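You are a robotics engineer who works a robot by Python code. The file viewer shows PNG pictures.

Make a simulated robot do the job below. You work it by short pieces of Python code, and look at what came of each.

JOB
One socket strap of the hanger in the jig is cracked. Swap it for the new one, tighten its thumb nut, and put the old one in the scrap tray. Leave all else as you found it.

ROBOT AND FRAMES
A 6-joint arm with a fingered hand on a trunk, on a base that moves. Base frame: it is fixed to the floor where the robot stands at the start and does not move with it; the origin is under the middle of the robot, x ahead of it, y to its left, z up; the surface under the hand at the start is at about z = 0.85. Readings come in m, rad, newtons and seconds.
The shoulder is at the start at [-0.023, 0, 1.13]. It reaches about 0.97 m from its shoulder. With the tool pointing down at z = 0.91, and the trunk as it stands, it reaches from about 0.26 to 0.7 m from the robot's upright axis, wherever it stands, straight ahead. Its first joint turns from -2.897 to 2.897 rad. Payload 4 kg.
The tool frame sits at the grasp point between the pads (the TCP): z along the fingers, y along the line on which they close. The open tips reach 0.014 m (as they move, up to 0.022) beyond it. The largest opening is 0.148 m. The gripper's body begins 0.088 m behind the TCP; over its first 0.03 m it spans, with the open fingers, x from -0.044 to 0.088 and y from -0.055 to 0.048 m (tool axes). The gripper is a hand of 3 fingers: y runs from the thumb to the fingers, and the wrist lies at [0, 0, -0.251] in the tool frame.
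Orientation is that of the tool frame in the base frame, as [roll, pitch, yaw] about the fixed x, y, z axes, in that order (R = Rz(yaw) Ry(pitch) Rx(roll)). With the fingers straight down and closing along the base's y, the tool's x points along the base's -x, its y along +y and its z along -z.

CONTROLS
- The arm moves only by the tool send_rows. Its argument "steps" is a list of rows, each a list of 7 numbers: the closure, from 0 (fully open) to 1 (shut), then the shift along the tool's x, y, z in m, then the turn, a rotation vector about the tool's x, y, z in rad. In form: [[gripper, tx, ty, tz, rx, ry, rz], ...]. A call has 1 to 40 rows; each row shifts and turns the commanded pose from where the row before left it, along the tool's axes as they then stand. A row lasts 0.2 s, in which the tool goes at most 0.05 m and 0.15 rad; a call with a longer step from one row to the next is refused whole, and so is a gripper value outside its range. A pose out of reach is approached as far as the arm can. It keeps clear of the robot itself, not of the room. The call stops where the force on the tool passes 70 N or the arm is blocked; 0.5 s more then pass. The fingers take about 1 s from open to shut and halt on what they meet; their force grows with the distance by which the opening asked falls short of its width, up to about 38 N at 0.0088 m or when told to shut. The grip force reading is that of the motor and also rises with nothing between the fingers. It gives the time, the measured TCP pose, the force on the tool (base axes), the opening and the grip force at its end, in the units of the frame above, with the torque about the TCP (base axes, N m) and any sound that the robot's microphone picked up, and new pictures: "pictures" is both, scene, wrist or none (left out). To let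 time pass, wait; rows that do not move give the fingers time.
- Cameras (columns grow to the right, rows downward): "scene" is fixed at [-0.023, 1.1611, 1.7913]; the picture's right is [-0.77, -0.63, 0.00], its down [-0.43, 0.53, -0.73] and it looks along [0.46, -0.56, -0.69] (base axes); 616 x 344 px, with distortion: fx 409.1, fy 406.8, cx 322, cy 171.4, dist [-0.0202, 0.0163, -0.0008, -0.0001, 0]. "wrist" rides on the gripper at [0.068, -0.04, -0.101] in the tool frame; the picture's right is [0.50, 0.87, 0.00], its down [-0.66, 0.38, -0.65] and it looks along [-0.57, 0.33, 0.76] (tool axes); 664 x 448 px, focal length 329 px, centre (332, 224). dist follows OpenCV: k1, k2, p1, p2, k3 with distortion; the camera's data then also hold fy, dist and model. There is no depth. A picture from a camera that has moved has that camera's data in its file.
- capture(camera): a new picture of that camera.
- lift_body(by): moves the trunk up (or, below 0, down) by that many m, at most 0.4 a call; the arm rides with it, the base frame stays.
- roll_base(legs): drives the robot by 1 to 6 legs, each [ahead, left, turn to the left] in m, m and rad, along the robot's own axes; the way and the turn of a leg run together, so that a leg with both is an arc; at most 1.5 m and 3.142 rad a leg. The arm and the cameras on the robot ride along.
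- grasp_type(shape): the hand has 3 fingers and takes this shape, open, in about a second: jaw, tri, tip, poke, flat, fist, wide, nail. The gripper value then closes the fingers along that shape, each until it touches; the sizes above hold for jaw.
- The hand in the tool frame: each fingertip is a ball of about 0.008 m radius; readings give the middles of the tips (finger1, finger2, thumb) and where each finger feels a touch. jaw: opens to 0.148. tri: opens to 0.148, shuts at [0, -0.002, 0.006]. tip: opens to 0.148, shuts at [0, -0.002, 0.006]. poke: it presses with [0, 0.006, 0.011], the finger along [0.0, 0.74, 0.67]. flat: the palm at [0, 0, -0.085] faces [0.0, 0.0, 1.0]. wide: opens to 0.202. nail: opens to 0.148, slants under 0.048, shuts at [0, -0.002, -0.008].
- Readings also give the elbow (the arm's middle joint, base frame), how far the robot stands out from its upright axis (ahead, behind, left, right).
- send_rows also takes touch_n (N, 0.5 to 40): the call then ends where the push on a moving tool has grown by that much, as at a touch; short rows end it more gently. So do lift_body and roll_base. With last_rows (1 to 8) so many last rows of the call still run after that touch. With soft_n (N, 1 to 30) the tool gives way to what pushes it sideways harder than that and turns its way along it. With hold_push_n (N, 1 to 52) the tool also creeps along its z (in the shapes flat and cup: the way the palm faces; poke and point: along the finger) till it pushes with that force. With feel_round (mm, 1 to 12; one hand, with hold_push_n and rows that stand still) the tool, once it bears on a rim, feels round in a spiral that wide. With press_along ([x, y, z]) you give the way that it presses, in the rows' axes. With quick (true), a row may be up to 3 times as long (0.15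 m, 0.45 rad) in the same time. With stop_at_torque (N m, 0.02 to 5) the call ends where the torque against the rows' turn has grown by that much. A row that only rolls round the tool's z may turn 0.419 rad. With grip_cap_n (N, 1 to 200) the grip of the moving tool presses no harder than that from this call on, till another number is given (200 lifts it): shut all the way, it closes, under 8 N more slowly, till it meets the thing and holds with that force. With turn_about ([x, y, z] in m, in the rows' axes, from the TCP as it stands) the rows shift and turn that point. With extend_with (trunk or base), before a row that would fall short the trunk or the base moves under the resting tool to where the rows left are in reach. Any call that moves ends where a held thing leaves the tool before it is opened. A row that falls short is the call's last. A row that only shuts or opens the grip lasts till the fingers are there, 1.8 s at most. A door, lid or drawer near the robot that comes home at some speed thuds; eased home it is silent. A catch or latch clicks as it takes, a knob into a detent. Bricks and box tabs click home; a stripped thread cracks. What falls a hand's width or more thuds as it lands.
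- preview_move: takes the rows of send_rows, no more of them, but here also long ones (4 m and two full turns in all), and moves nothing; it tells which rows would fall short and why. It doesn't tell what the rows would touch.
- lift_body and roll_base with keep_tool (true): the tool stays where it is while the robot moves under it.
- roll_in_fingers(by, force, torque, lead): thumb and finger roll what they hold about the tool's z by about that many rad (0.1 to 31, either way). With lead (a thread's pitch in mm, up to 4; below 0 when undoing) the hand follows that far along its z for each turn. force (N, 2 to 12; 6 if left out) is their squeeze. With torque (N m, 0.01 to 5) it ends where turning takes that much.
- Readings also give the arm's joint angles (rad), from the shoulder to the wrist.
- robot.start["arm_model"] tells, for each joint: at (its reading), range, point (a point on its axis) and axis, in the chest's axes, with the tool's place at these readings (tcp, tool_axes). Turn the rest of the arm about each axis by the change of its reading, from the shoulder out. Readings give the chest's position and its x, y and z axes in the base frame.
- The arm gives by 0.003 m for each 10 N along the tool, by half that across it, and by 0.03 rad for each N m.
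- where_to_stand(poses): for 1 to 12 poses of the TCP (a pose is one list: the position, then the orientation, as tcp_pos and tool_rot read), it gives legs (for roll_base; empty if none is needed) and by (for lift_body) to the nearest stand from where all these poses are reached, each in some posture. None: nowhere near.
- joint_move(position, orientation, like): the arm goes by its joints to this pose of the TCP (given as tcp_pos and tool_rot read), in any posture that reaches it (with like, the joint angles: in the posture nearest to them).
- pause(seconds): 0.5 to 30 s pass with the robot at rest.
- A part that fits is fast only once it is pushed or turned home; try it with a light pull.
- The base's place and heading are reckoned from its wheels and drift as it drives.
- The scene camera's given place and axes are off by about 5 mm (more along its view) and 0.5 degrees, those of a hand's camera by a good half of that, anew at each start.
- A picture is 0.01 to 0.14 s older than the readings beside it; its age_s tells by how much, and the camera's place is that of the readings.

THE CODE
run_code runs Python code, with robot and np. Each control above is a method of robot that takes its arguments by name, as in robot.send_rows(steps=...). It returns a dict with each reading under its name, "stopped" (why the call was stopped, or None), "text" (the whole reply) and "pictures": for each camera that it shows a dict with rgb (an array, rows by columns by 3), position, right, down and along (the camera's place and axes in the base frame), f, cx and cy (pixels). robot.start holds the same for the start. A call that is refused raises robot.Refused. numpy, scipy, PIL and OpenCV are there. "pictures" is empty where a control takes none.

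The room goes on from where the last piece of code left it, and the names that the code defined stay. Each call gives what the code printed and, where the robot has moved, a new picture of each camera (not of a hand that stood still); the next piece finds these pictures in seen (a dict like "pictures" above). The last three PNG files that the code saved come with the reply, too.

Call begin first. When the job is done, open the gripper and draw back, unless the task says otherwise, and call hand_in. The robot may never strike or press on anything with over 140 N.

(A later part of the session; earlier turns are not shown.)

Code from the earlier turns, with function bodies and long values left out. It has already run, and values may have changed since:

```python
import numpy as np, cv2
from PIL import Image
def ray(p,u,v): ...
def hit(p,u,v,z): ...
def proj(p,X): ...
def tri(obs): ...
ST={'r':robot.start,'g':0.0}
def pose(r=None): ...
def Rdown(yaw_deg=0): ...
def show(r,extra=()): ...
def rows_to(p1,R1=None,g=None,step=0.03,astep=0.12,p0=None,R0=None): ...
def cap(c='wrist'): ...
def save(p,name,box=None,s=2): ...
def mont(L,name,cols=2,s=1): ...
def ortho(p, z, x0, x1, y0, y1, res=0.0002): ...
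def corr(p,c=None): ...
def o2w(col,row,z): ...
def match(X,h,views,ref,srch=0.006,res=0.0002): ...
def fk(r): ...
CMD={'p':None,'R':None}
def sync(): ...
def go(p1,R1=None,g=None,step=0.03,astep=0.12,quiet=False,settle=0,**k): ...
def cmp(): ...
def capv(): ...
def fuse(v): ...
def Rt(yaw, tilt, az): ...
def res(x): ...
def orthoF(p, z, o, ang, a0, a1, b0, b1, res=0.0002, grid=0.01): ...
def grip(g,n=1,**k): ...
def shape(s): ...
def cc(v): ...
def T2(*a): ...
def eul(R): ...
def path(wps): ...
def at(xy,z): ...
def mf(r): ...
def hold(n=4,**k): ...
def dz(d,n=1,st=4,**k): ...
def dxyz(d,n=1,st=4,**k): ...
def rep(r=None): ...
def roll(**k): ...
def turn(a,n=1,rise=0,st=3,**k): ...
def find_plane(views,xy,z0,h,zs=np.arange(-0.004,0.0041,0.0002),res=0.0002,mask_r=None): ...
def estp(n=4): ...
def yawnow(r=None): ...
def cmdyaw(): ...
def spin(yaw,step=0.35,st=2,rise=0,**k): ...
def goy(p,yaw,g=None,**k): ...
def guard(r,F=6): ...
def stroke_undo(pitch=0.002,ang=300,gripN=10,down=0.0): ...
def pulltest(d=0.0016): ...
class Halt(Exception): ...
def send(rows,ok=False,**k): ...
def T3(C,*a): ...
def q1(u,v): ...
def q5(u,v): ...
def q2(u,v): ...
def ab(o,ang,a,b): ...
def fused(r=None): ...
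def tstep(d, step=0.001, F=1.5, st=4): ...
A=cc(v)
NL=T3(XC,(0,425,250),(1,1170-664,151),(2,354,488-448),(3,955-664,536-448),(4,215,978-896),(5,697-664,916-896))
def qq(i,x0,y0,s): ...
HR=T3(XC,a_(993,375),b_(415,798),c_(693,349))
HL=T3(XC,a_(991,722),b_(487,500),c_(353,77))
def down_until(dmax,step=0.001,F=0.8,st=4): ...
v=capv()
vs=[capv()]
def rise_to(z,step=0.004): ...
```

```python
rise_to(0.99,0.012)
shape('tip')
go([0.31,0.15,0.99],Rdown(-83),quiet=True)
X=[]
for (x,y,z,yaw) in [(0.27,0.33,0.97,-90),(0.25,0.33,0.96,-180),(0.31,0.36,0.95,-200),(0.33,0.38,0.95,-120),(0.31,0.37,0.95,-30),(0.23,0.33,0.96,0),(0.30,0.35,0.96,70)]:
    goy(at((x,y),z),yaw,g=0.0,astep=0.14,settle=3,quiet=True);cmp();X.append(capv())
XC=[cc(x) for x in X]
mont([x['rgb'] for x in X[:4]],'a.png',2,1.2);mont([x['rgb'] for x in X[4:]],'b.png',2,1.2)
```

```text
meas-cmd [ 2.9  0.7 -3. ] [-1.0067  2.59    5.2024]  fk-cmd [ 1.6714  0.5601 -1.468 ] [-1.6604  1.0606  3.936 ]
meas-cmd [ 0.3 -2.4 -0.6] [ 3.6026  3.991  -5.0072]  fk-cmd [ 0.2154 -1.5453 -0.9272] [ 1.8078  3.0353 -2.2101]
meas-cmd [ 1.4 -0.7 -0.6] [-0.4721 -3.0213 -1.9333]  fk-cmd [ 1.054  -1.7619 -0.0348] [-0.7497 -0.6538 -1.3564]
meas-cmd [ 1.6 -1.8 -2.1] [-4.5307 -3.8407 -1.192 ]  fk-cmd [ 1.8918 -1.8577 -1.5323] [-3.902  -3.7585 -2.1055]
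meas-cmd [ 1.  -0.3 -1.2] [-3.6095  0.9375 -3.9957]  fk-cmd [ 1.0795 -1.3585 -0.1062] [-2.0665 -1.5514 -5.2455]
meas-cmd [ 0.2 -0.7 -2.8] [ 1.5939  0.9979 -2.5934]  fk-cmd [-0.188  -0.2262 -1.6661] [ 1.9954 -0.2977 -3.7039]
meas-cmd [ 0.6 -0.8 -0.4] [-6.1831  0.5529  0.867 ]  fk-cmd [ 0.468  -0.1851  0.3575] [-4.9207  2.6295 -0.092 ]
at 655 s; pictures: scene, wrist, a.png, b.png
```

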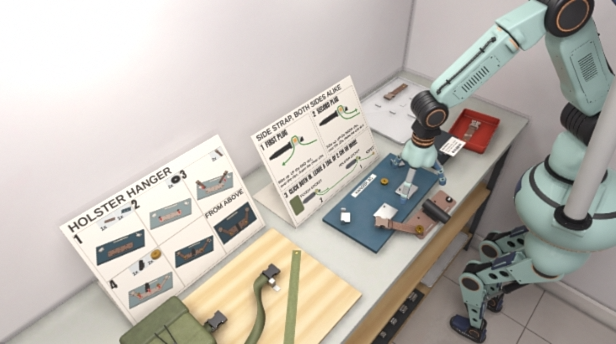

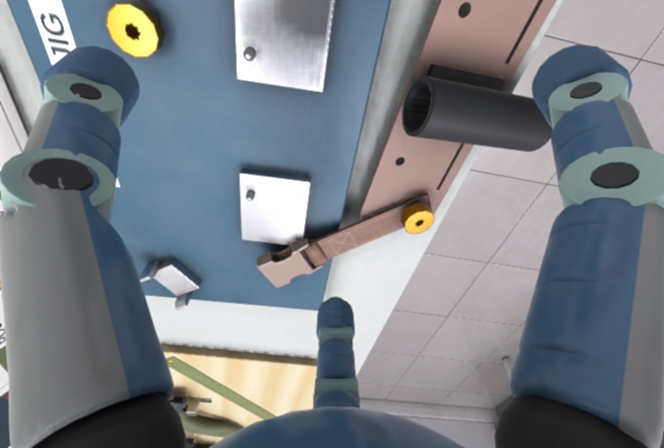

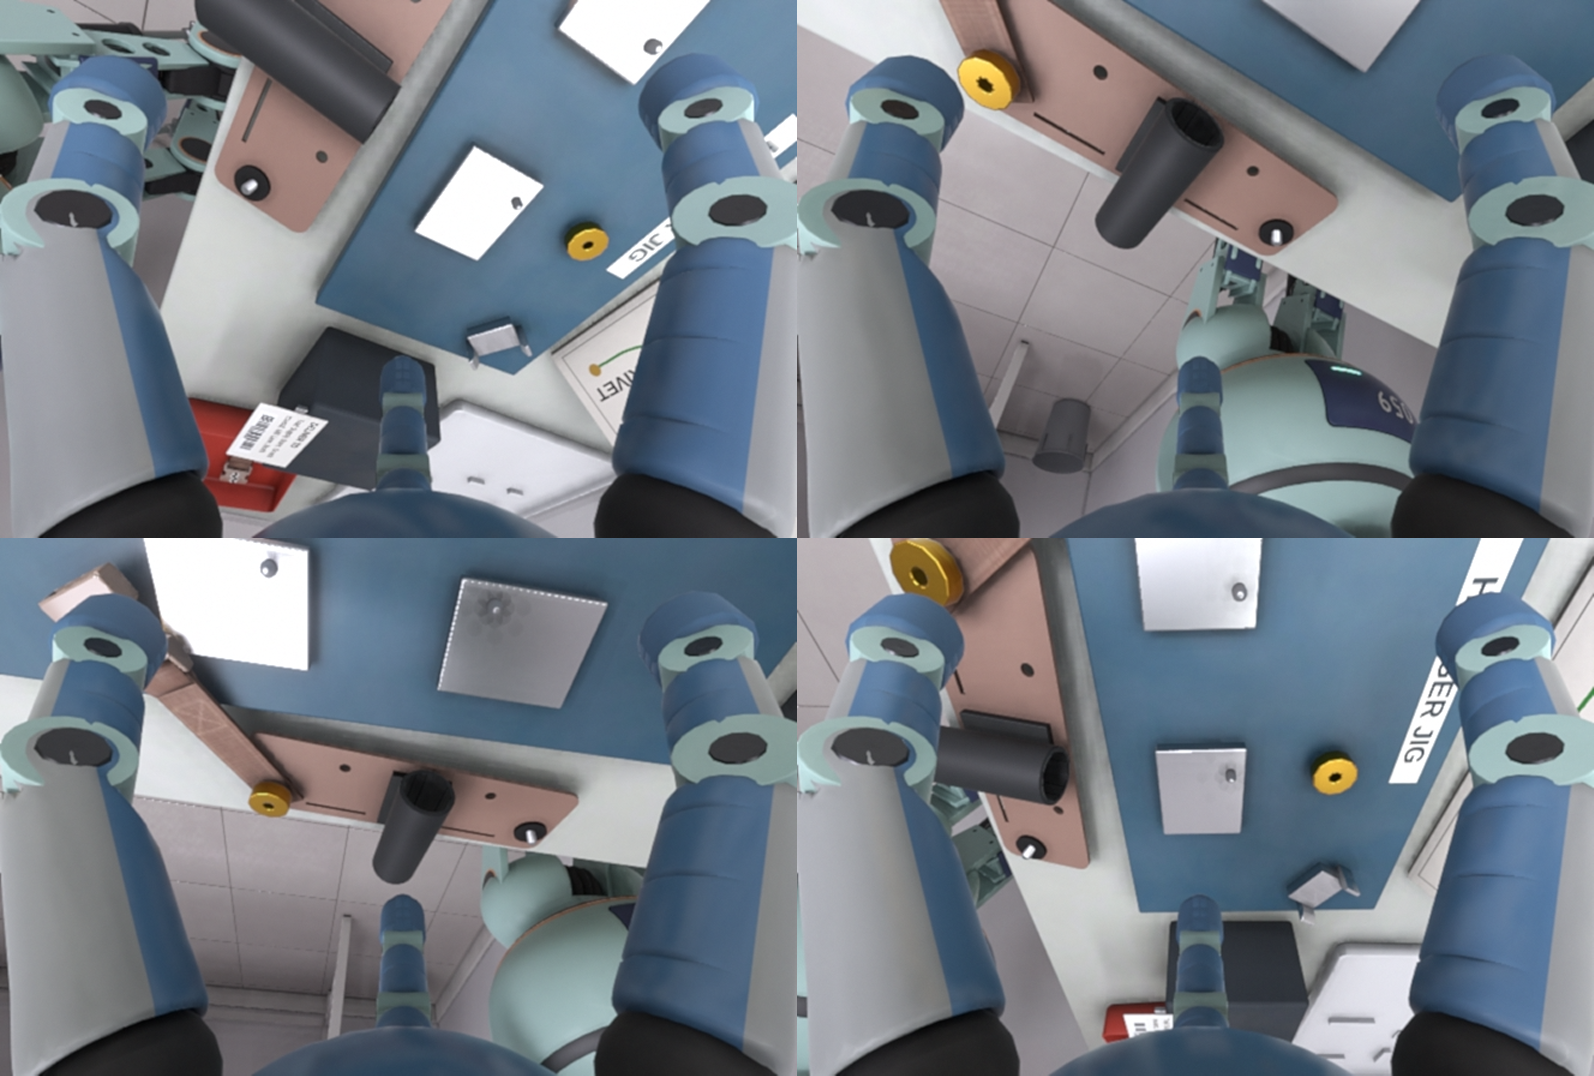

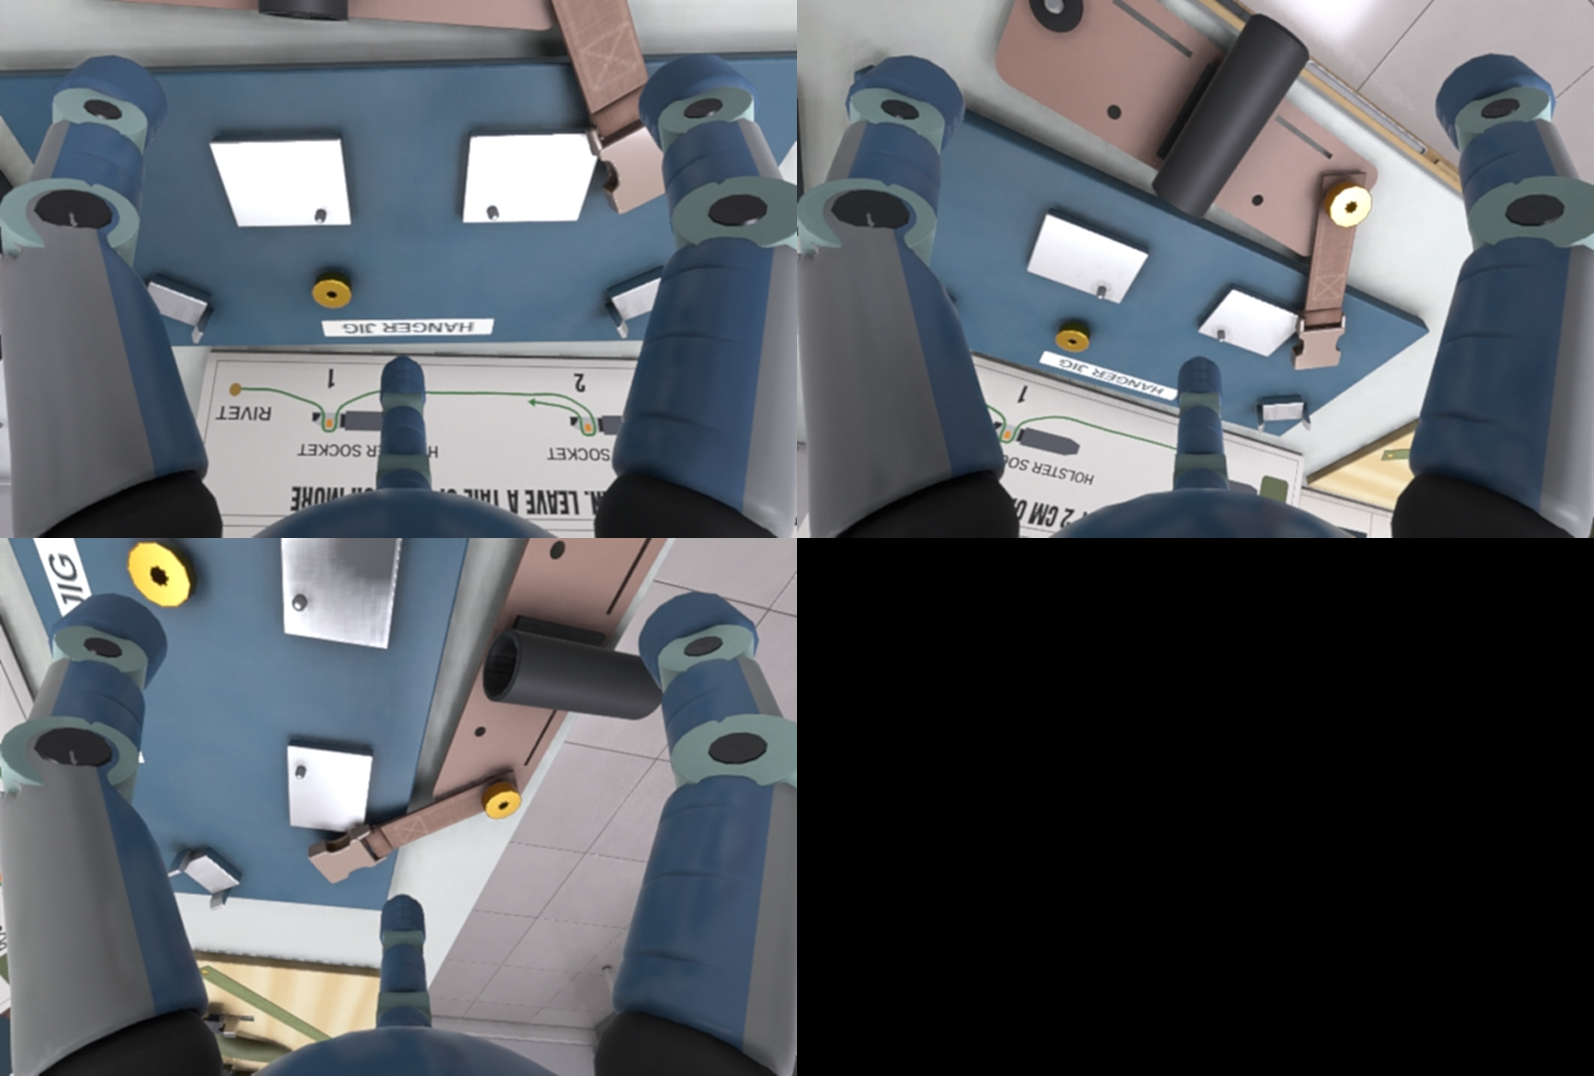

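```python
def blob(p,uv,rad=9,dark=True):
    u,v=int(round(uv[0])),int(round(uv[1]))
    if not(rad<u<664-rad and rad<v<448-rad):return None
    g=cv2.cvtColor(p['rgb'],cv2.COLOR_RGB2GRAY).astype(float)[v-rad:v+rad+1,u-rad:u+rad+1]
    bg=np.median(np.r_[g[0],g[-1],g[:,0],g[:,-1]]);w=(bg-g) if dark else (g-bg)
    if w.max()<35:return None
    w=np.clip(w-0.4*w.max(),0,0.3*w.max());yy,xx=np.mgrid[-rad:rad+1,-rad:rad+1]
    return np.array([u+(w*xx).sum()/w.sum(),v+(w*yy).sum()/w.sum()])
def refine(C,X0,idx,rad=9):
    ob=[]
    for i in idx:
        b=blob(C[i],proj(C[i],X0),rad)
        if b is not None: ob.append((C[i],b[0],b[1]))
    return tri(ob)
HR=refine(XC,HR[0],[0,1,2,5]);HL=refine(XC,HL[0],[1,2,3,5,6]);print(HR,HL)
def m12(k,u,v): return (k,((u+.5)/1.2-.5)%664,((v+.5)/1.2-.5)%448)
s1=T3(XC,m12(0,246,141),m12(1,1237,229),m12(2,493,836),m12(5,1116,2));s2=T3(XC,m12(1,1034,114),m12(2,306,803),m12(5,1331,157),m12(6,526,766));print(s1,s2)
pts=np.array([HR[0],HL[0],s1[0],s2[0]]);c=pts.mean(0);U,s_,Vt=np.linalg.svd(pts-c);n=Vt[2]*np.sign(Vt[2][2]);print(n,(pts-c)@n)
def frame(HRp,HLp,n):
    ey=HLp-HRp;ey-=n*(ey@n);ey/=np.linalg.norm(ey);return (HRp+HLp)/2,np.stack([np.cross(ey,n),ey,n],1)
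HM,HRot=frame(HR[0],HL[0],n);print(HM,HRot)
for nm,P in dict(s1=s1[0],s2=s2[0],nutL=NL[0],stud=np.array([0.2142,0.2521,0.8656])).items():print(nm,HRot.T@(P-HM))
def draw(p,pts_list,s=2.5,box=None):
    im=cv2.resize(p['rgb'],None,fx=s,fy=s,interpolation=cv2.INTER_CUBIC)
    for P in pts_list:
        uv=(proj(p,P)+.5)*s-.5
        cv2.polylines(im,[np.round(uv*16).astype(np.int32)],False,(0,255,0),1,cv2.LINE_AA,4)
    return im if box is None else im[int(box[1]*s):int(box[3]*s),int(box[0]*s):int(box[2]*s)]
th=np.linspace(0,2*np.pi,50)
def circ(c,r,ax='z'):
    return np.array(c)+r*(np.stack([np.cos(th),np.sin(th),0*th],1) if ax=='z' else np.stack([0*th,np.cos(th),np.sin(th)],1))
def H(P): return HM+np.array(P)@HRot.T
tube=[H(circ([x,0,0.019],0.013,'x')) for x in (0.012,-0.066)]
mont([draw(XC[1],tube,3,(180,30,420,230)),draw(XC[5],tube,3,(240,0,480,200)),draw(XC[6],tube,3,(360,20,600,220)),draw(XC[3],tube,3,(60,100,300,300))],'a.png',2)
PR=np.array([0.349,0.326]);PL=np.array([0.3475,0.4159])
mont([orthoF(XC[i],0.882,P,0,-0.008,0.008,-0.008,0.008,0.00007,0.002) for P in (PR,PL) for i in (0,2,3,4,5,6)],'b.png',6)
```

```text
(array([0.2436, 0.2907, 0.8649]), [0.00034, 0.00017, 0.00077, 0.0004]) (array([0.2495, 0.3803, 0.8646]), [0.00017, 0.00098, 0.0003, 0.00027, 0.00049])
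(array([0.2033, 0.2739, 0.8575]), [0.00105, 0.00085, 0.00075, 0.00065]) (array([0.2107, 0.4035, 0.8565]), [0.00045, 0.00062, 0.00022, 0.00057])
[-0.1907  0.0172  0.9815] [-0.0001  0.0001  0.0001 -0.0001]
[0.2465 0.3355 0.8647] [[ 0.9794  0.0662 -0.1907]
 [-0.0641  0.9978  0.0172]
 [ 0.1914 -0.0047  0.9815]]
s1 [-0.0398 -0.0644  0.0001]
s2 [-0.041   0.0655 -0.0001]
nutL [-0.0259  0.0843  0.0156]
stud [-0.0261 -0.0854  0.0056]
at 655 s; pictures: a.png, b.png
```

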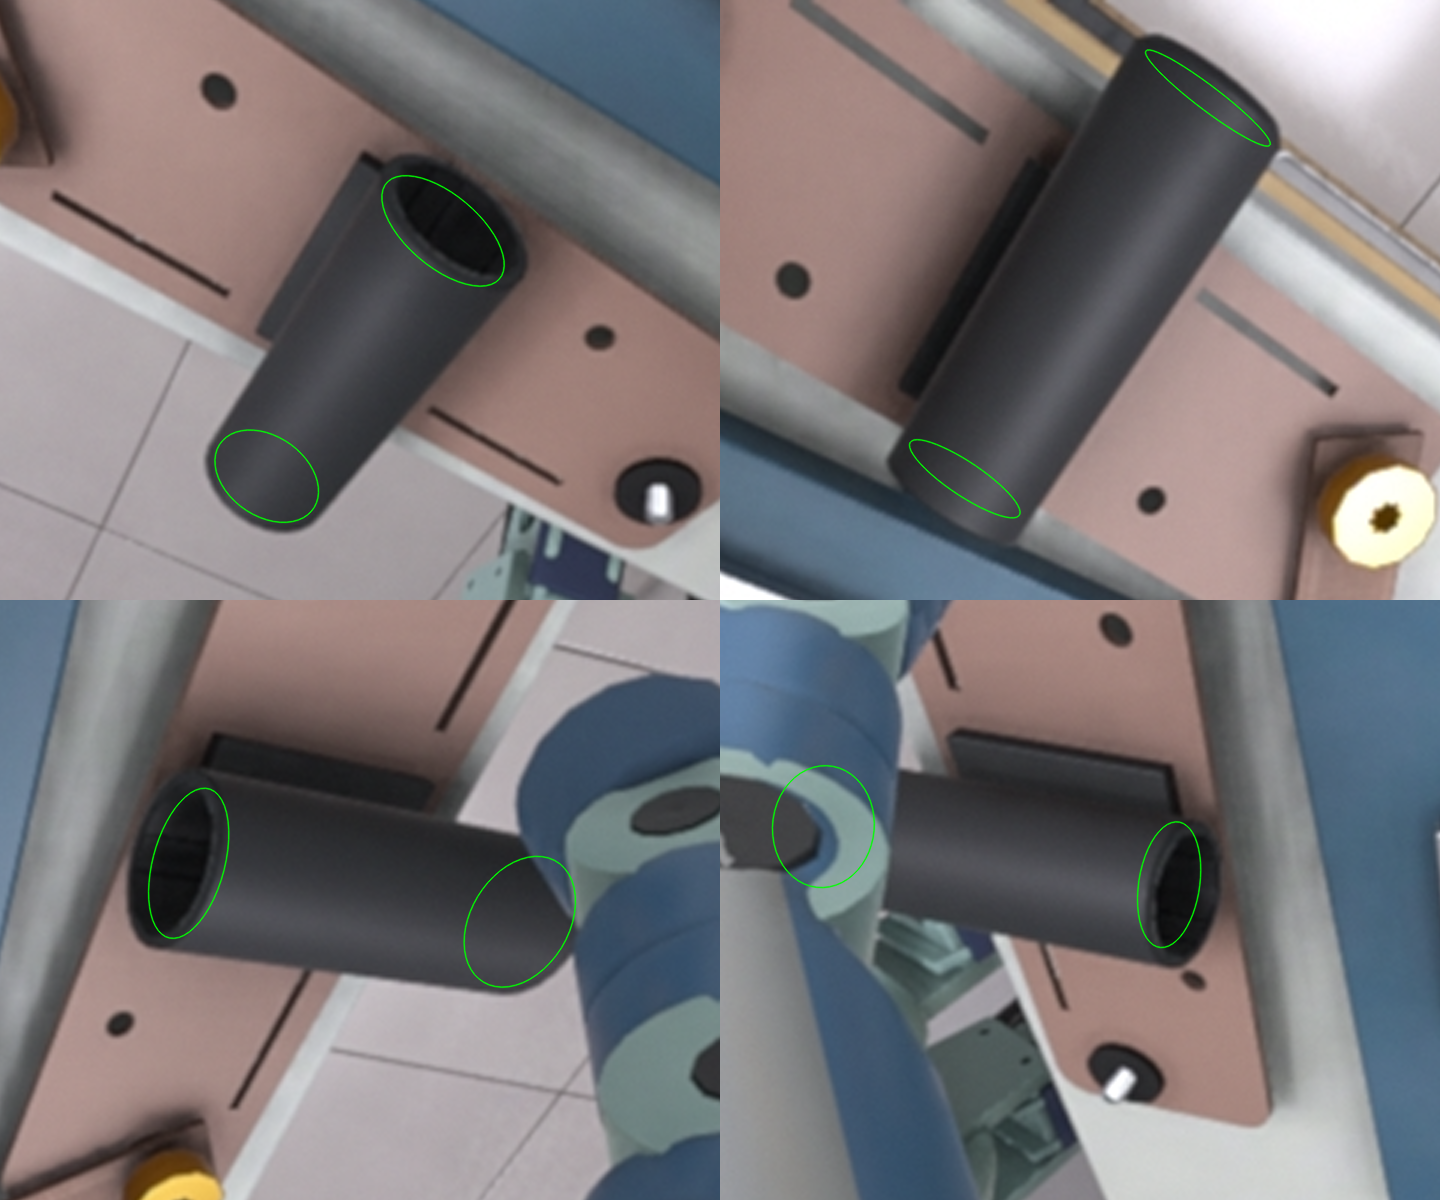

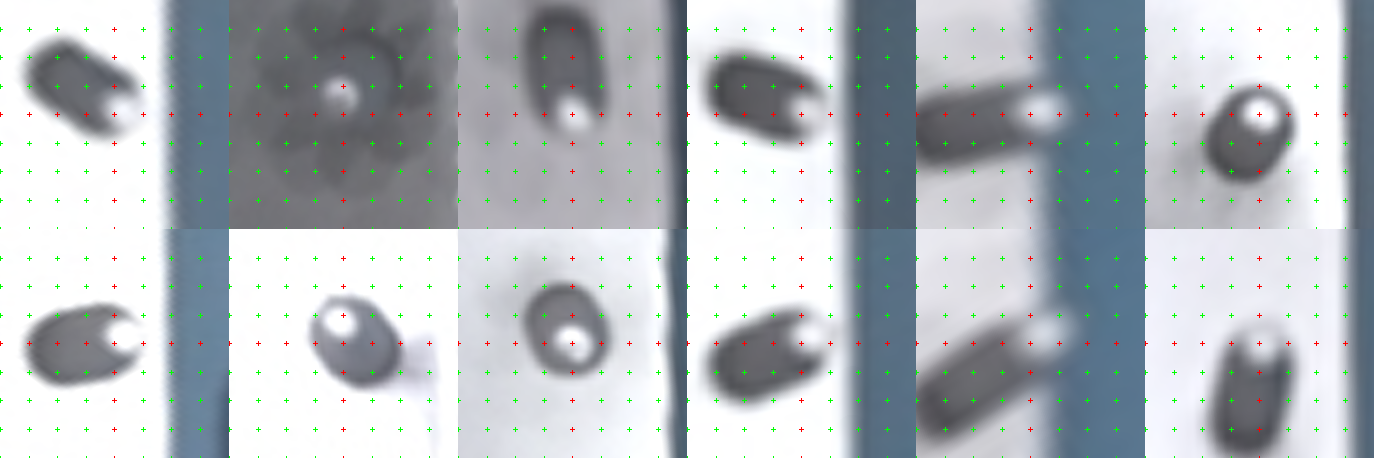

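```python
r=hold(2);rep();print(yawnow(),r['shape'])
PR=np.array([0.3492,0.3263]);PL=np.array([0.3477,0.4164])
tube=[H(circ([x,-0.0012,0.0195],0.0147,'x')) for x in (0.0145,-0.0695)]
mont([draw(XC[1],tube,3,(180,30,420,230)),draw(XC[5],tube,3,(240,0,480,200)),draw(XC[6],tube,3,(360,20,600,220)),draw(XC[3],tube,3,(60,100,300,300))],'a.png',2)
RG=HRot@Rdown(-180)
print(RG,np.degrees(np.arctan2(HRot[1,0],HRot[0,0])))
```

```text
None tcp [0.3004, 0.3491, 0.9596] fk [0.3004 0.3499 0.9601] cmd [0.3  0.35 0.96] F [-0.21  0.07 -0.15] M [0.0, -0.01, -0.01] gap 0.147 0.1 touch None []
70.04939911439502 tip
[[ 0.9794 -0.0662  0.1907]
 [-0.0641 -0.9978 -0.0172]
 [ 0.1914  0.0047 -0.9815]] -3.742415555644146
at 656 s; pictures: scene, wrist, a.png
```

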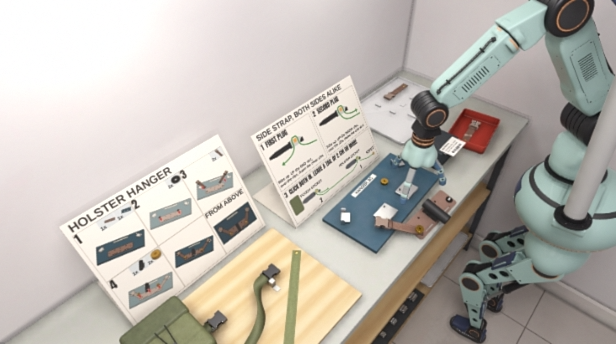

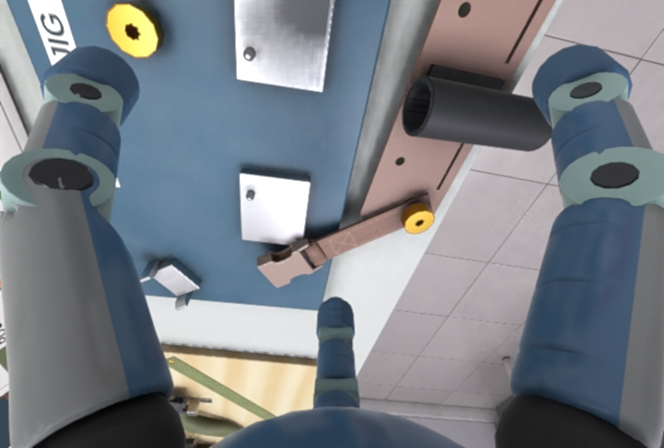

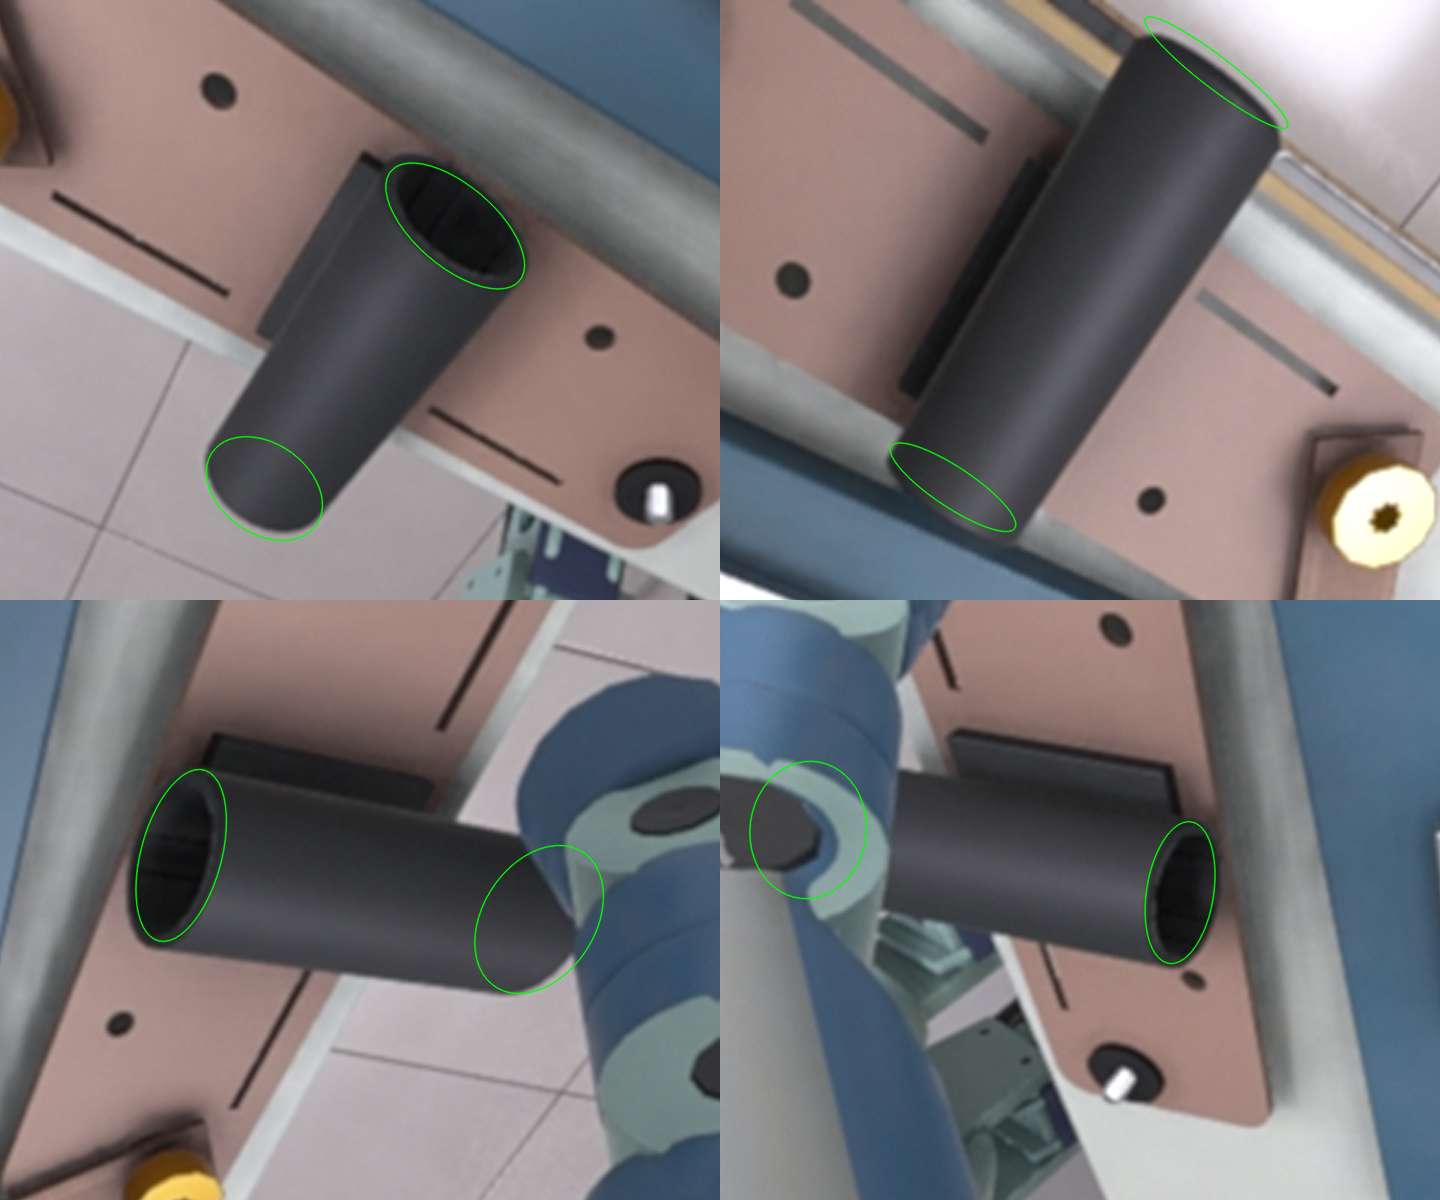

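```python
GH=np.array([-0.022,-0.0081,0.0233])
spin(-183.7,st=0)
shape('jaw');grip(0.6,4,grip_cap_n=200)
print(robot.preview_move(steps=path([(H(GH+[0,0,0.07]),RG),(H(GH),RG)]))['text'])
OFF=np.zeros(3)
go(H(GH+[0,0,0.075]),RG,step=0.015,settle=3,quiet=True);cmp()
for h in (0.05,0.04,0.032): go(H(GH+[0,0,h]),RG,step=0.005,settle=3,quiet=True);cmp()
OFF=-estp(3);print(OFF)
go(H(GH+[0,0,0.028])+OFF,RG,step=0.003,settle=3,quiet=True);rep();print(ST['r']['joint angles'])
v=capv();A=cc(v)
tube=[H(circ([x,-0.001,0.0198],0.0148,'x')) for x in (0.0155,-0.066)]+[H(circ([0,y,0],0.0032)) for y in (-0.045,0.045)]
Image.fromarray(draw(A,tube,2)).save('a.png')
```

```text
would fall short: row 1, 2 (row 1: joint 6 at its end (1 is at the shoulder); short by 0.022 m and 0.052 rad; another posture of the arm reaches the last pose; with extend_with the robot looks for a place from which the rows are in reach)
fingertips at the last pose, as now bent (base frame): [[0.252, 0.308, 0.883], [0.19, 0.312, 0.871], [0.225, 0.366, 0.876]]
Traceback (most recent call last):
  File "code70", line 7, in <module>
    go(H(GH+[0,0,0.075]),RG,step=0.015,settle=3,quiet=True);cmp()
    ~~^^^^^^^^^^^^^^^^^^^^^^^^^^^^^^^^^^^^^^^^^^^^^^^^^^^^^
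  File "code10", line 30, in go
    r=send(rows[i:i+40],**k)
  File "code47", line 16, in send
    raise Halt('off command %s\n'%(pm-p)+r['text'])
Halt: off command [0.0212 0.0035 0.0015]
time: 664.1
tcp_pos: [0.2269, 0.3341, 0.9586]
tool_rot: [3.139, -0.141, -0.062]
wrist_force: [0.6, 0.2, 0.3]
moment: [0.0, 0.0, 0.01]
finger_gap: 0.0591
grasp_force: 0.1
shape: jaw
fingertips: [[0.0315, 0.018, 0.0058], [-0.032, 0.0186, 0.0059], [-0.0005, -0.0368, 0.0064]]
joint angles: [-1.026, 0.297, 0.0, 2.166, -0.429, 0.592, 3.009]
elbow: [0.0956, 0.1241, 1.4643]
out of reach, approached as far as the arm can: row 6 (row 6: joint 6 at its end (1 is at the shoulder); short by 0.008 m and 0.017 rad)
joints allow a turn about the tool's z of: [0.0, -5.934]
trunk travel left (down, up): [-0.279, 0.037]
robot x, y, heading: [0.0009, 0.0014, 0.001]
stands out: [0.305, 0.274, 0.409, 0.26]
chest position: [-0.0529, -0.0001, 1.1349]
chest axes: [[0.9919, 0.0, -0.1273], [0.0, 1.0, 0.0], [0.1273, 0.0, 0.9919]]
at 664 s; pictures: scene, wrist
```

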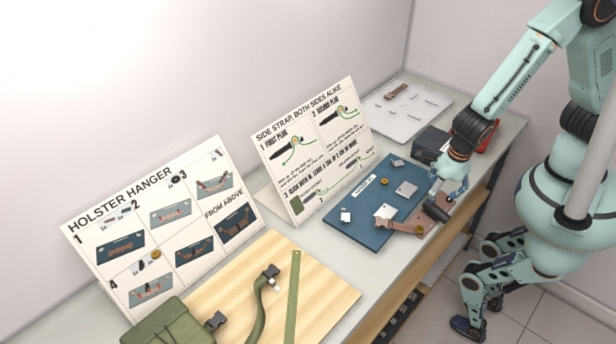

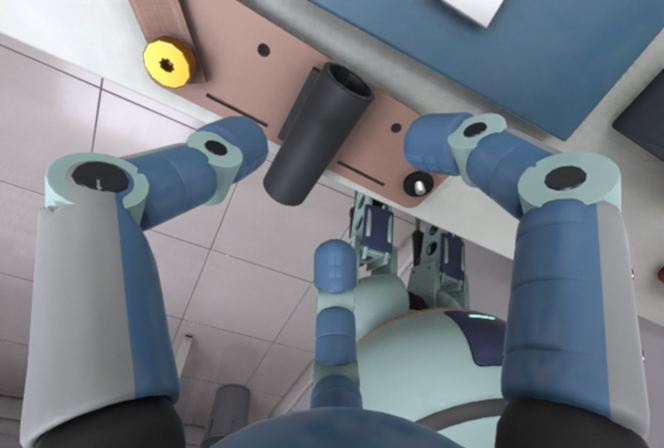

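```python
sync()
go([0.25,0.335,0.97],Rdown(-170),quiet=True)
spin(-4,st=1)
GH=np.array([-0.022,0.0061,0.0233]);RG=HRot@Rdown(0)
pv=robot.preview_move(steps=path([(H(GH+[0,0,0.07]),RG),(H(GH),RG),(H(GH)+[0,0,0.04],RG),(H(GH)+[0,0,0.04],Rdown(1)),([0.326,0.377,0.94],Rdown(1)),([0.326,0.377,0.90],Rdown(1))]))['text'];print(pv)
assert 'every row is in reach' in pv
OFF=np.zeros(3)
go(H(GH+[0,0,0.075]),RG,step=0.015,settle=3,quiet=True);cmp()
for h in (0.05,0.04,0.032): go(H(GH+[0,0,h]),RG,step=0.005,settle=3,quiet=True);cmp()
OFF=-estp(3);print(OFF)
go(H(GH+[0,0,0.028])+OFF,RG,step=0.003,settle=3,quiet=True);rep();print(ST['r']['joint angles'])
v=capv();A=cc(v)
tube=[H(circ([x,-0.001,0.0198],0.0148,'x')) for x in (0.0155,-0.066)]+[H(circ([0,y,0],0.0032)) for y in (-0.045,0.045)]
Image.fromarray(draw(A,tube,2)).save('a.png')
```

```text
every row is in reach
fingertips at the last pose, as now bent (base frame): [[0.295, 0.395, 0.893], [0.359, 0.396, 0.893], [0.328, 0.34, 0.893]]
meas-cmd [ 0.3781 -0.5221 -1.5908] [ 1.0982 -0.4567 -2.0553]  fk-cmd [ 0.3221 -0.2346 -0.6996] [ 2.4026  0.7101 -2.169 ]
meas-cmd [ 1.7104 -0.4915 -2.1534] [ 1.2313  1.5388 -2.0564]  fk-cmd [ 0.7908  0.3433 -1.7904] [0.1037 1.7208 0.437 ]
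meas-cmd [ 0.2033  0.8807 -1.6384] [ 1.2313  1.5388 -2.0564]  fk-cmd [ 0.335   0.3742 -0.517 ] [1.2706 1.3861 0.1685]
meas-cmd [ 1.7777  1.1185 -3.1864] [ 1.2313  1.5388 -2.0564]  fk-cmd [ 1.0014 -0.3795 -0.923 ] [-0.0813  1.7589 -1.6431]
[-0.0007 -0.0003  0.002 ]
None tcp [0.2166, 0.344, 0.9114] fk [0.2163 0.3434 0.9124] cmd [0.2149 0.3436 0.9128] F [ 0.07 -0.13 -0.14] M [-0.02, 0.0, 0.0] gap 0.0591 0.2 touch None []
[-1.077, 0.41, 0.0, 2.19, -0.646, 0.489, 0.141]
at 674 s; pictures: scene, wrist, a.png
```

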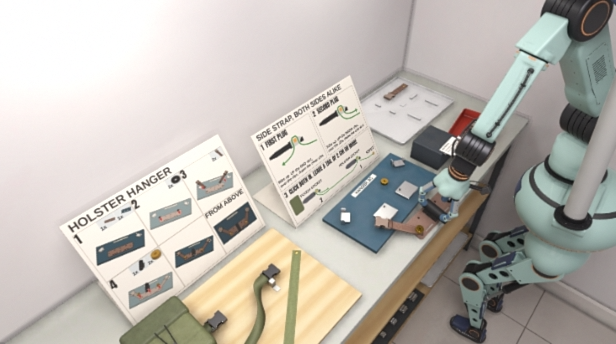

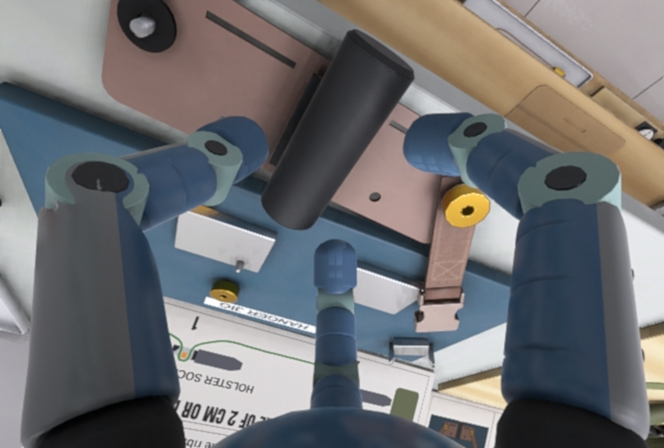

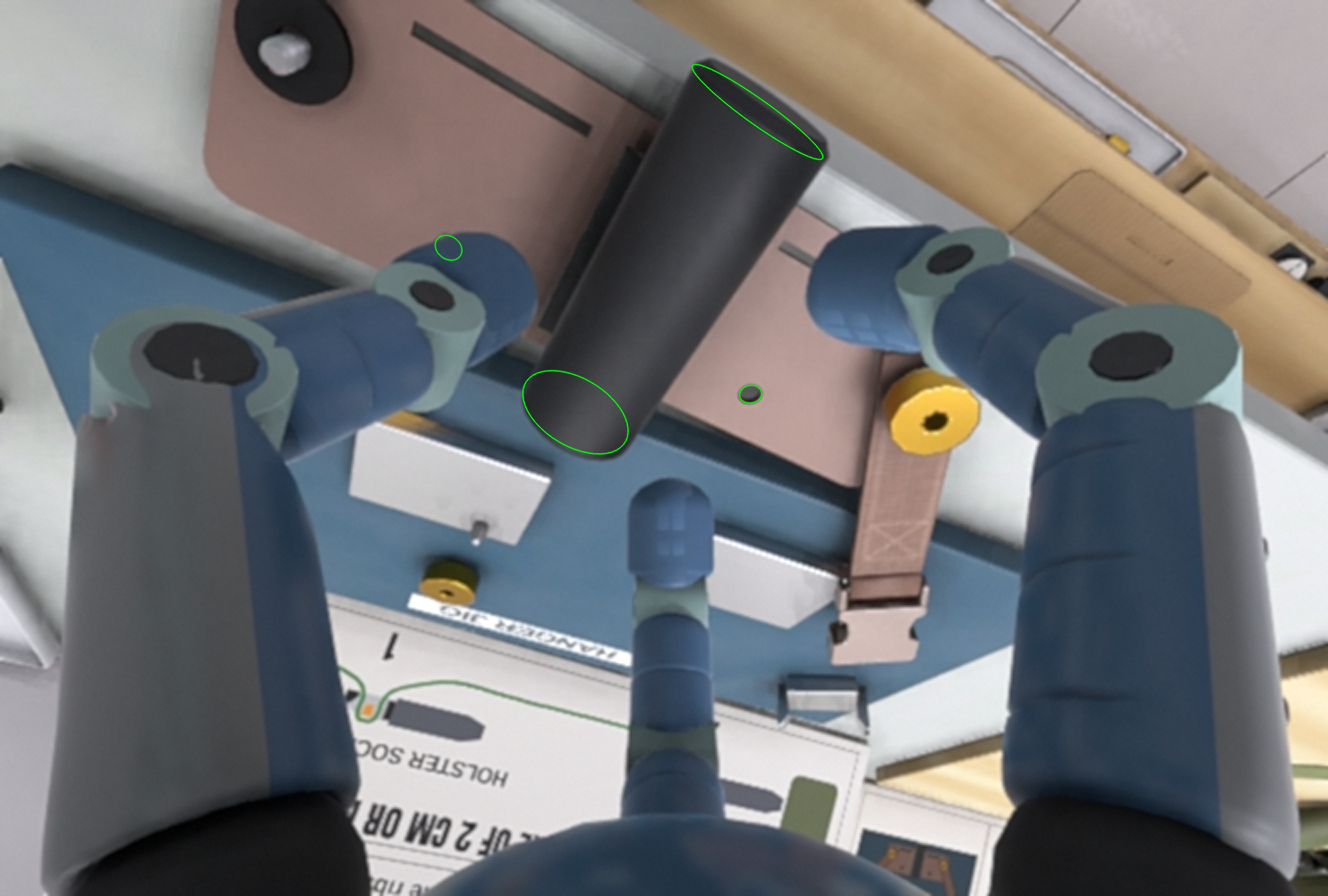

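```python
r=tstep(-0.028,0.002,F=1.2,st=3)
print(HRot.T@(fused()-HM))
vs=[capv()]
if not r.get('touch'):
    for g in (0.66,0.69,0.71,0.73):
        r=grip(g,4,grip_cap_n=12);rep();print(r['fingertips'])
    vs.append(capv())
mont([x['rgb'] for x in vs],'a.png',2,1.2)
```

```text
None tcp [0.2202, 0.3422, 0.8835] fk [0.2208 0.3421 0.8841] cmd [0.2202 0.3431 0.8853] F [ 0.26  0.22 -0.27] M [-0.03, 0.03, 0.01] gap 0.0591 0.1 touch None []
[-0.0225  0.0048  0.0235]
None tcp [0.2201, 0.3422, 0.8835] fk [0.2208 0.3421 0.8841] cmd [0.2202 0.3431 0.8853] F [-0.07  0.04 -0.06] M [0.0, 0.0, 0.0] gap 0.0524 0.0 touch None []
[[0.0302, 0.0172, 0.0059], [-0.0301, 0.0171, 0.0053], [-0.0005, -0.0328, 0.0054]]
None tcp [0.2201, 0.3422, 0.884] fk [0.2209 0.3424 0.8849] cmd [0.2202 0.3431 0.8853] F [-0.12  0.02  0.42] M [0.02, 0.0, -0.05] gap 0.0425 0.7 touch [[0.0202, 0.0073, 0.0047], [-0.0226, 0.0089, 0.0045], [0.0003, -0.024, 0.0045]] []
[[0.0211, 0.0139, 0.0047], [-0.0228, 0.0147, 0.0053], [-0.0004, -0.0296, 0.0061]]
None tcp [0.2202, 0.3422, 0.8835] fk [0.2208 0.3421 0.8841] cmd [0.2202 0.3431 0.8853] F [0.13 0.09 0.02] M [-0.01, 0.04, -0.02] gap 0.0438 0.0 touch [None, None, [0.0, -0.024, 0.0039]] []
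[[0.021, 0.0148, 0.0048], [-0.0228, 0.0147, 0.0053], [0.0004, -0.031, 0.006]]
None tcp [0.2202, 0.3422, 0.8833] fk [0.2204 0.3421 0.8838] cmd [0.2202 0.3431 0.8853] F [-0.07 -0.12  0.2 ] M [0.02, 0.0, -0.01] gap 0.0401 1.5 touch [[0.0207, 0.0058, 0.004], [-0.0217, 0.0072, 0.0031], [0.0001, -0.0245, 0.0039]] []
[[0.0204, 0.013, 0.0056], [-0.022, 0.0132, 0.005], [0.0006, -0.0301, 0.0059]]
at 692 s; pictures: scene, wrist, a.png
```

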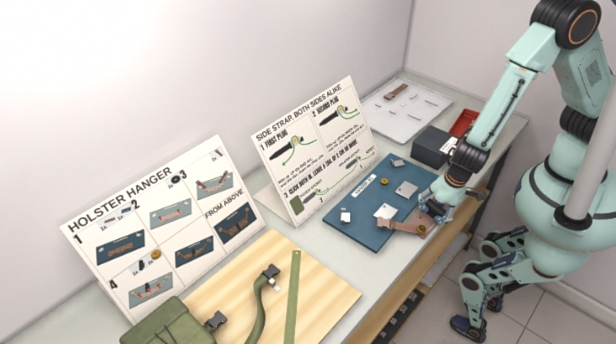

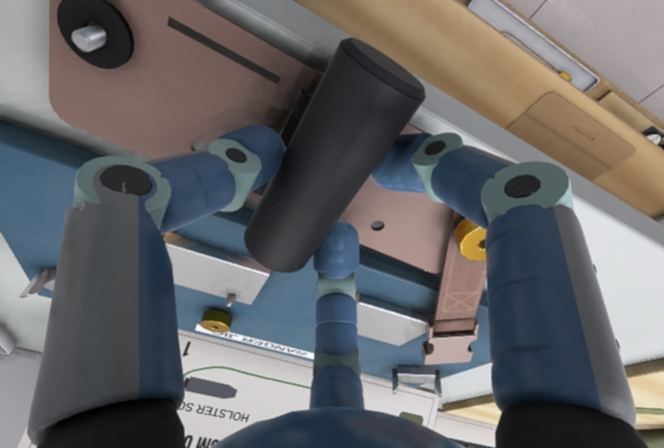

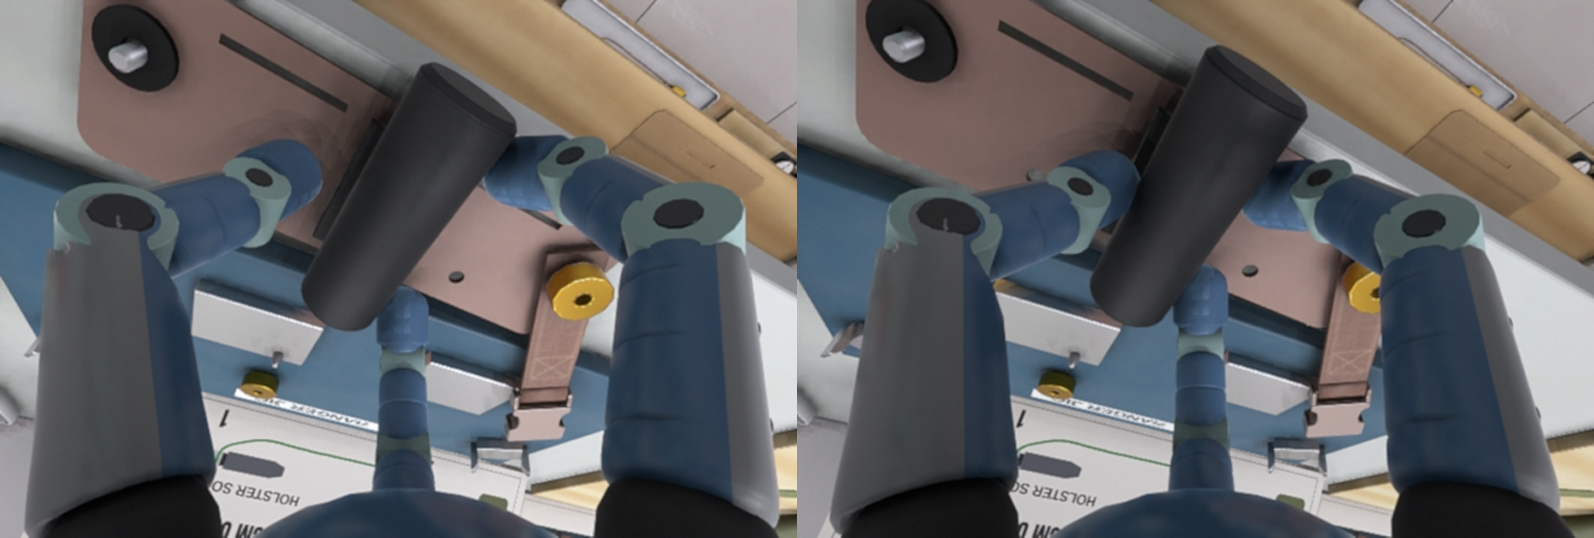

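```python
r=grip(1.0,1,grip_cap_n=14);rep();print(r['fingertips'])
for i in range(2):
    r=hold(5);rep();print(r['fingertips'])
v=capv();save(v,'a.png')
```

```text
None tcp [0.2202, 0.3423, 0.8831] fk [0.2208 0.3422 0.884 ] cmd [0.2202 0.3431 0.8853] F [-0.12  0.2   0.16] M [0.0, 0.01, 0.0] gap 0.0364 14.0 touch [[0.0117, 0.0058, 0.0], [-0.0126, 0.0061, -0.0009], [-0.0004, -0.0232, 0.0009]] []
[[0.0109, 0.0115, 0.0023], [-0.0113, 0.0113, 0.001], [0.0004, -0.026, 0.0045]]
None tcp [0.2202, 0.3423, 0.8831] fk [0.2208 0.3422 0.884 ] cmd [0.2202 0.3431 0.8853] F [-0.2   0.13 -0.03] M [0.02, 0.0, 0.0] gap 0.0364 14.1 touch [[0.0118, 0.0055, 0.0], [-0.0115, 0.006, -0.0003], [-0.0002, -0.0236, 0.0006]] []
[[0.0109, 0.0115, 0.0023], [-0.0113, 0.0113, 0.001], [0.0004, -0.026, 0.0045]]
None tcp [0.2202, 0.3423, 0.8831] fk [0.2208 0.3422 0.884 ] cmd [0.2202 0.3431 0.8853] F [-0.06 -0.1  -0.29] M [-0.06, 0.01, -0.01] gap 0.0364 14.3 touch [[0.0109, 0.0053, -0.0001], [-0.0109, 0.0058, -0.0014], [-0.0002, -0.023, 0.0007]] []
[[0.0109, 0.0115, 0.0023], [-0.0113, 0.0113, 0.001], [0.0004, -0.026, 0.0045]]
at 695 s; pictures: scene, wrist, a.png
```

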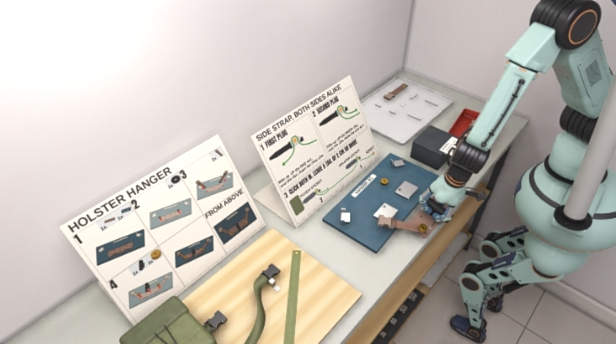

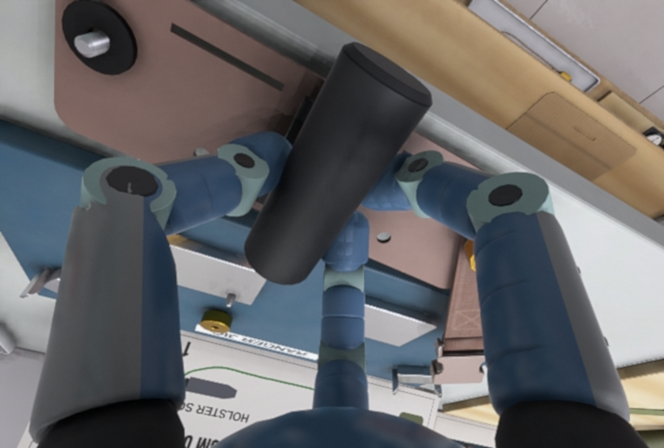

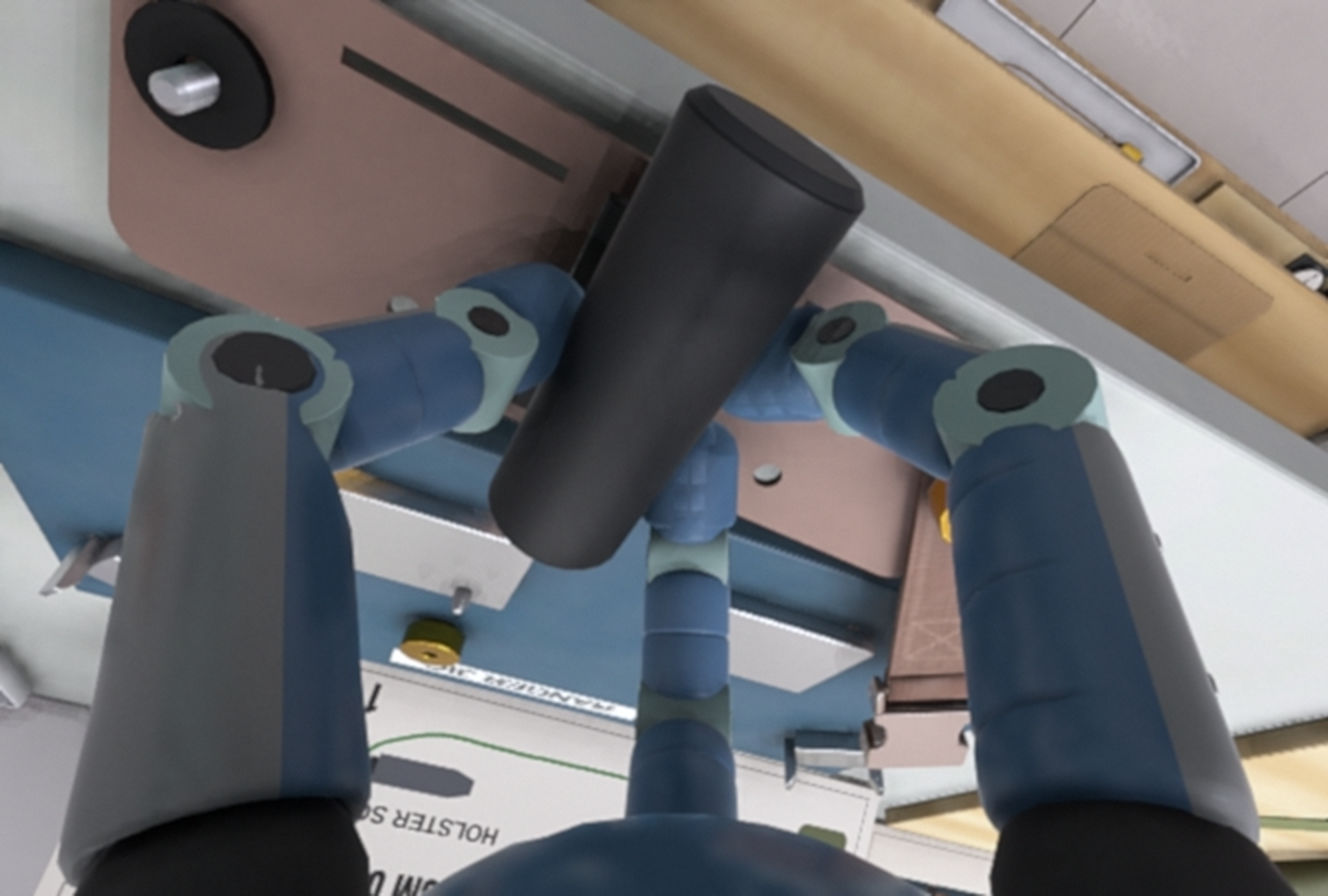

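```python
vs=[v]
for d in (0.003,0.004,0.005):
    r=dxyz([0.001,0,d],2,st=6);rep();print(r['fingertips']);vs.append(capv())
mont([x['rgb'] for x in vs],'a.png',2,1.2)
```

```text
None tcp [0.2225, 0.3434, 0.8864] fk [0.2219 0.3419 0.887 ] cmd [0.2212 0.3431 0.8883] F [-0.05 -0.03 -1.67] M [-0.01, -0.05, -0.03] gap 0.0364 14.2 touch [[0.0109, 0.0063, 0.0001], [-0.0105, 0.0065, -0.001], [0.0008, -0.0232, 0.0007]] []
[[0.0109, 0.0115, 0.0023], [-0.0113, 0.0113, 0.001], [0.0004, -0.026, 0.0045]]
None tcp [0.2237, 0.342, 0.8909] fk [0.2224 0.3416 0.8918] cmd [0.2222 0.3431 0.8923] F [ 0.02 -0.12 -1.33] M [-0.05, 0.01, -0.02] gap 0.0364 13.9 touch [[0.011, 0.0061, 0.0002], [-0.0111, 0.0055, -0.0009], [0.0006, -0.0228, 0.0011]] []
[[0.0109, 0.0115, 0.0023], [-0.0113, 0.0113, 0.001], [0.0004, -0.026, 0.0045]]
None tcp [0.2239, 0.3427, 0.8966] fk [0.2238 0.3431 0.8971] cmd [0.2232 0.3431 0.8973] F [-0.1   0.   -1.37] M [-0.05, 0.0, -0.01] gap 0.0364 13.7 touch [[0.0112, 0.0062, -0.0002], [-0.0108, 0.006, -0.001], [0.0005, -0.0232, 0.0012]] []
[[0.0109, 0.0115, 0.0023], [-0.0113, 0.0113, 0.001], [0.0004, -0.026, 0.0045]]
at 700 s; pictures: scene, wrist, a.png
```

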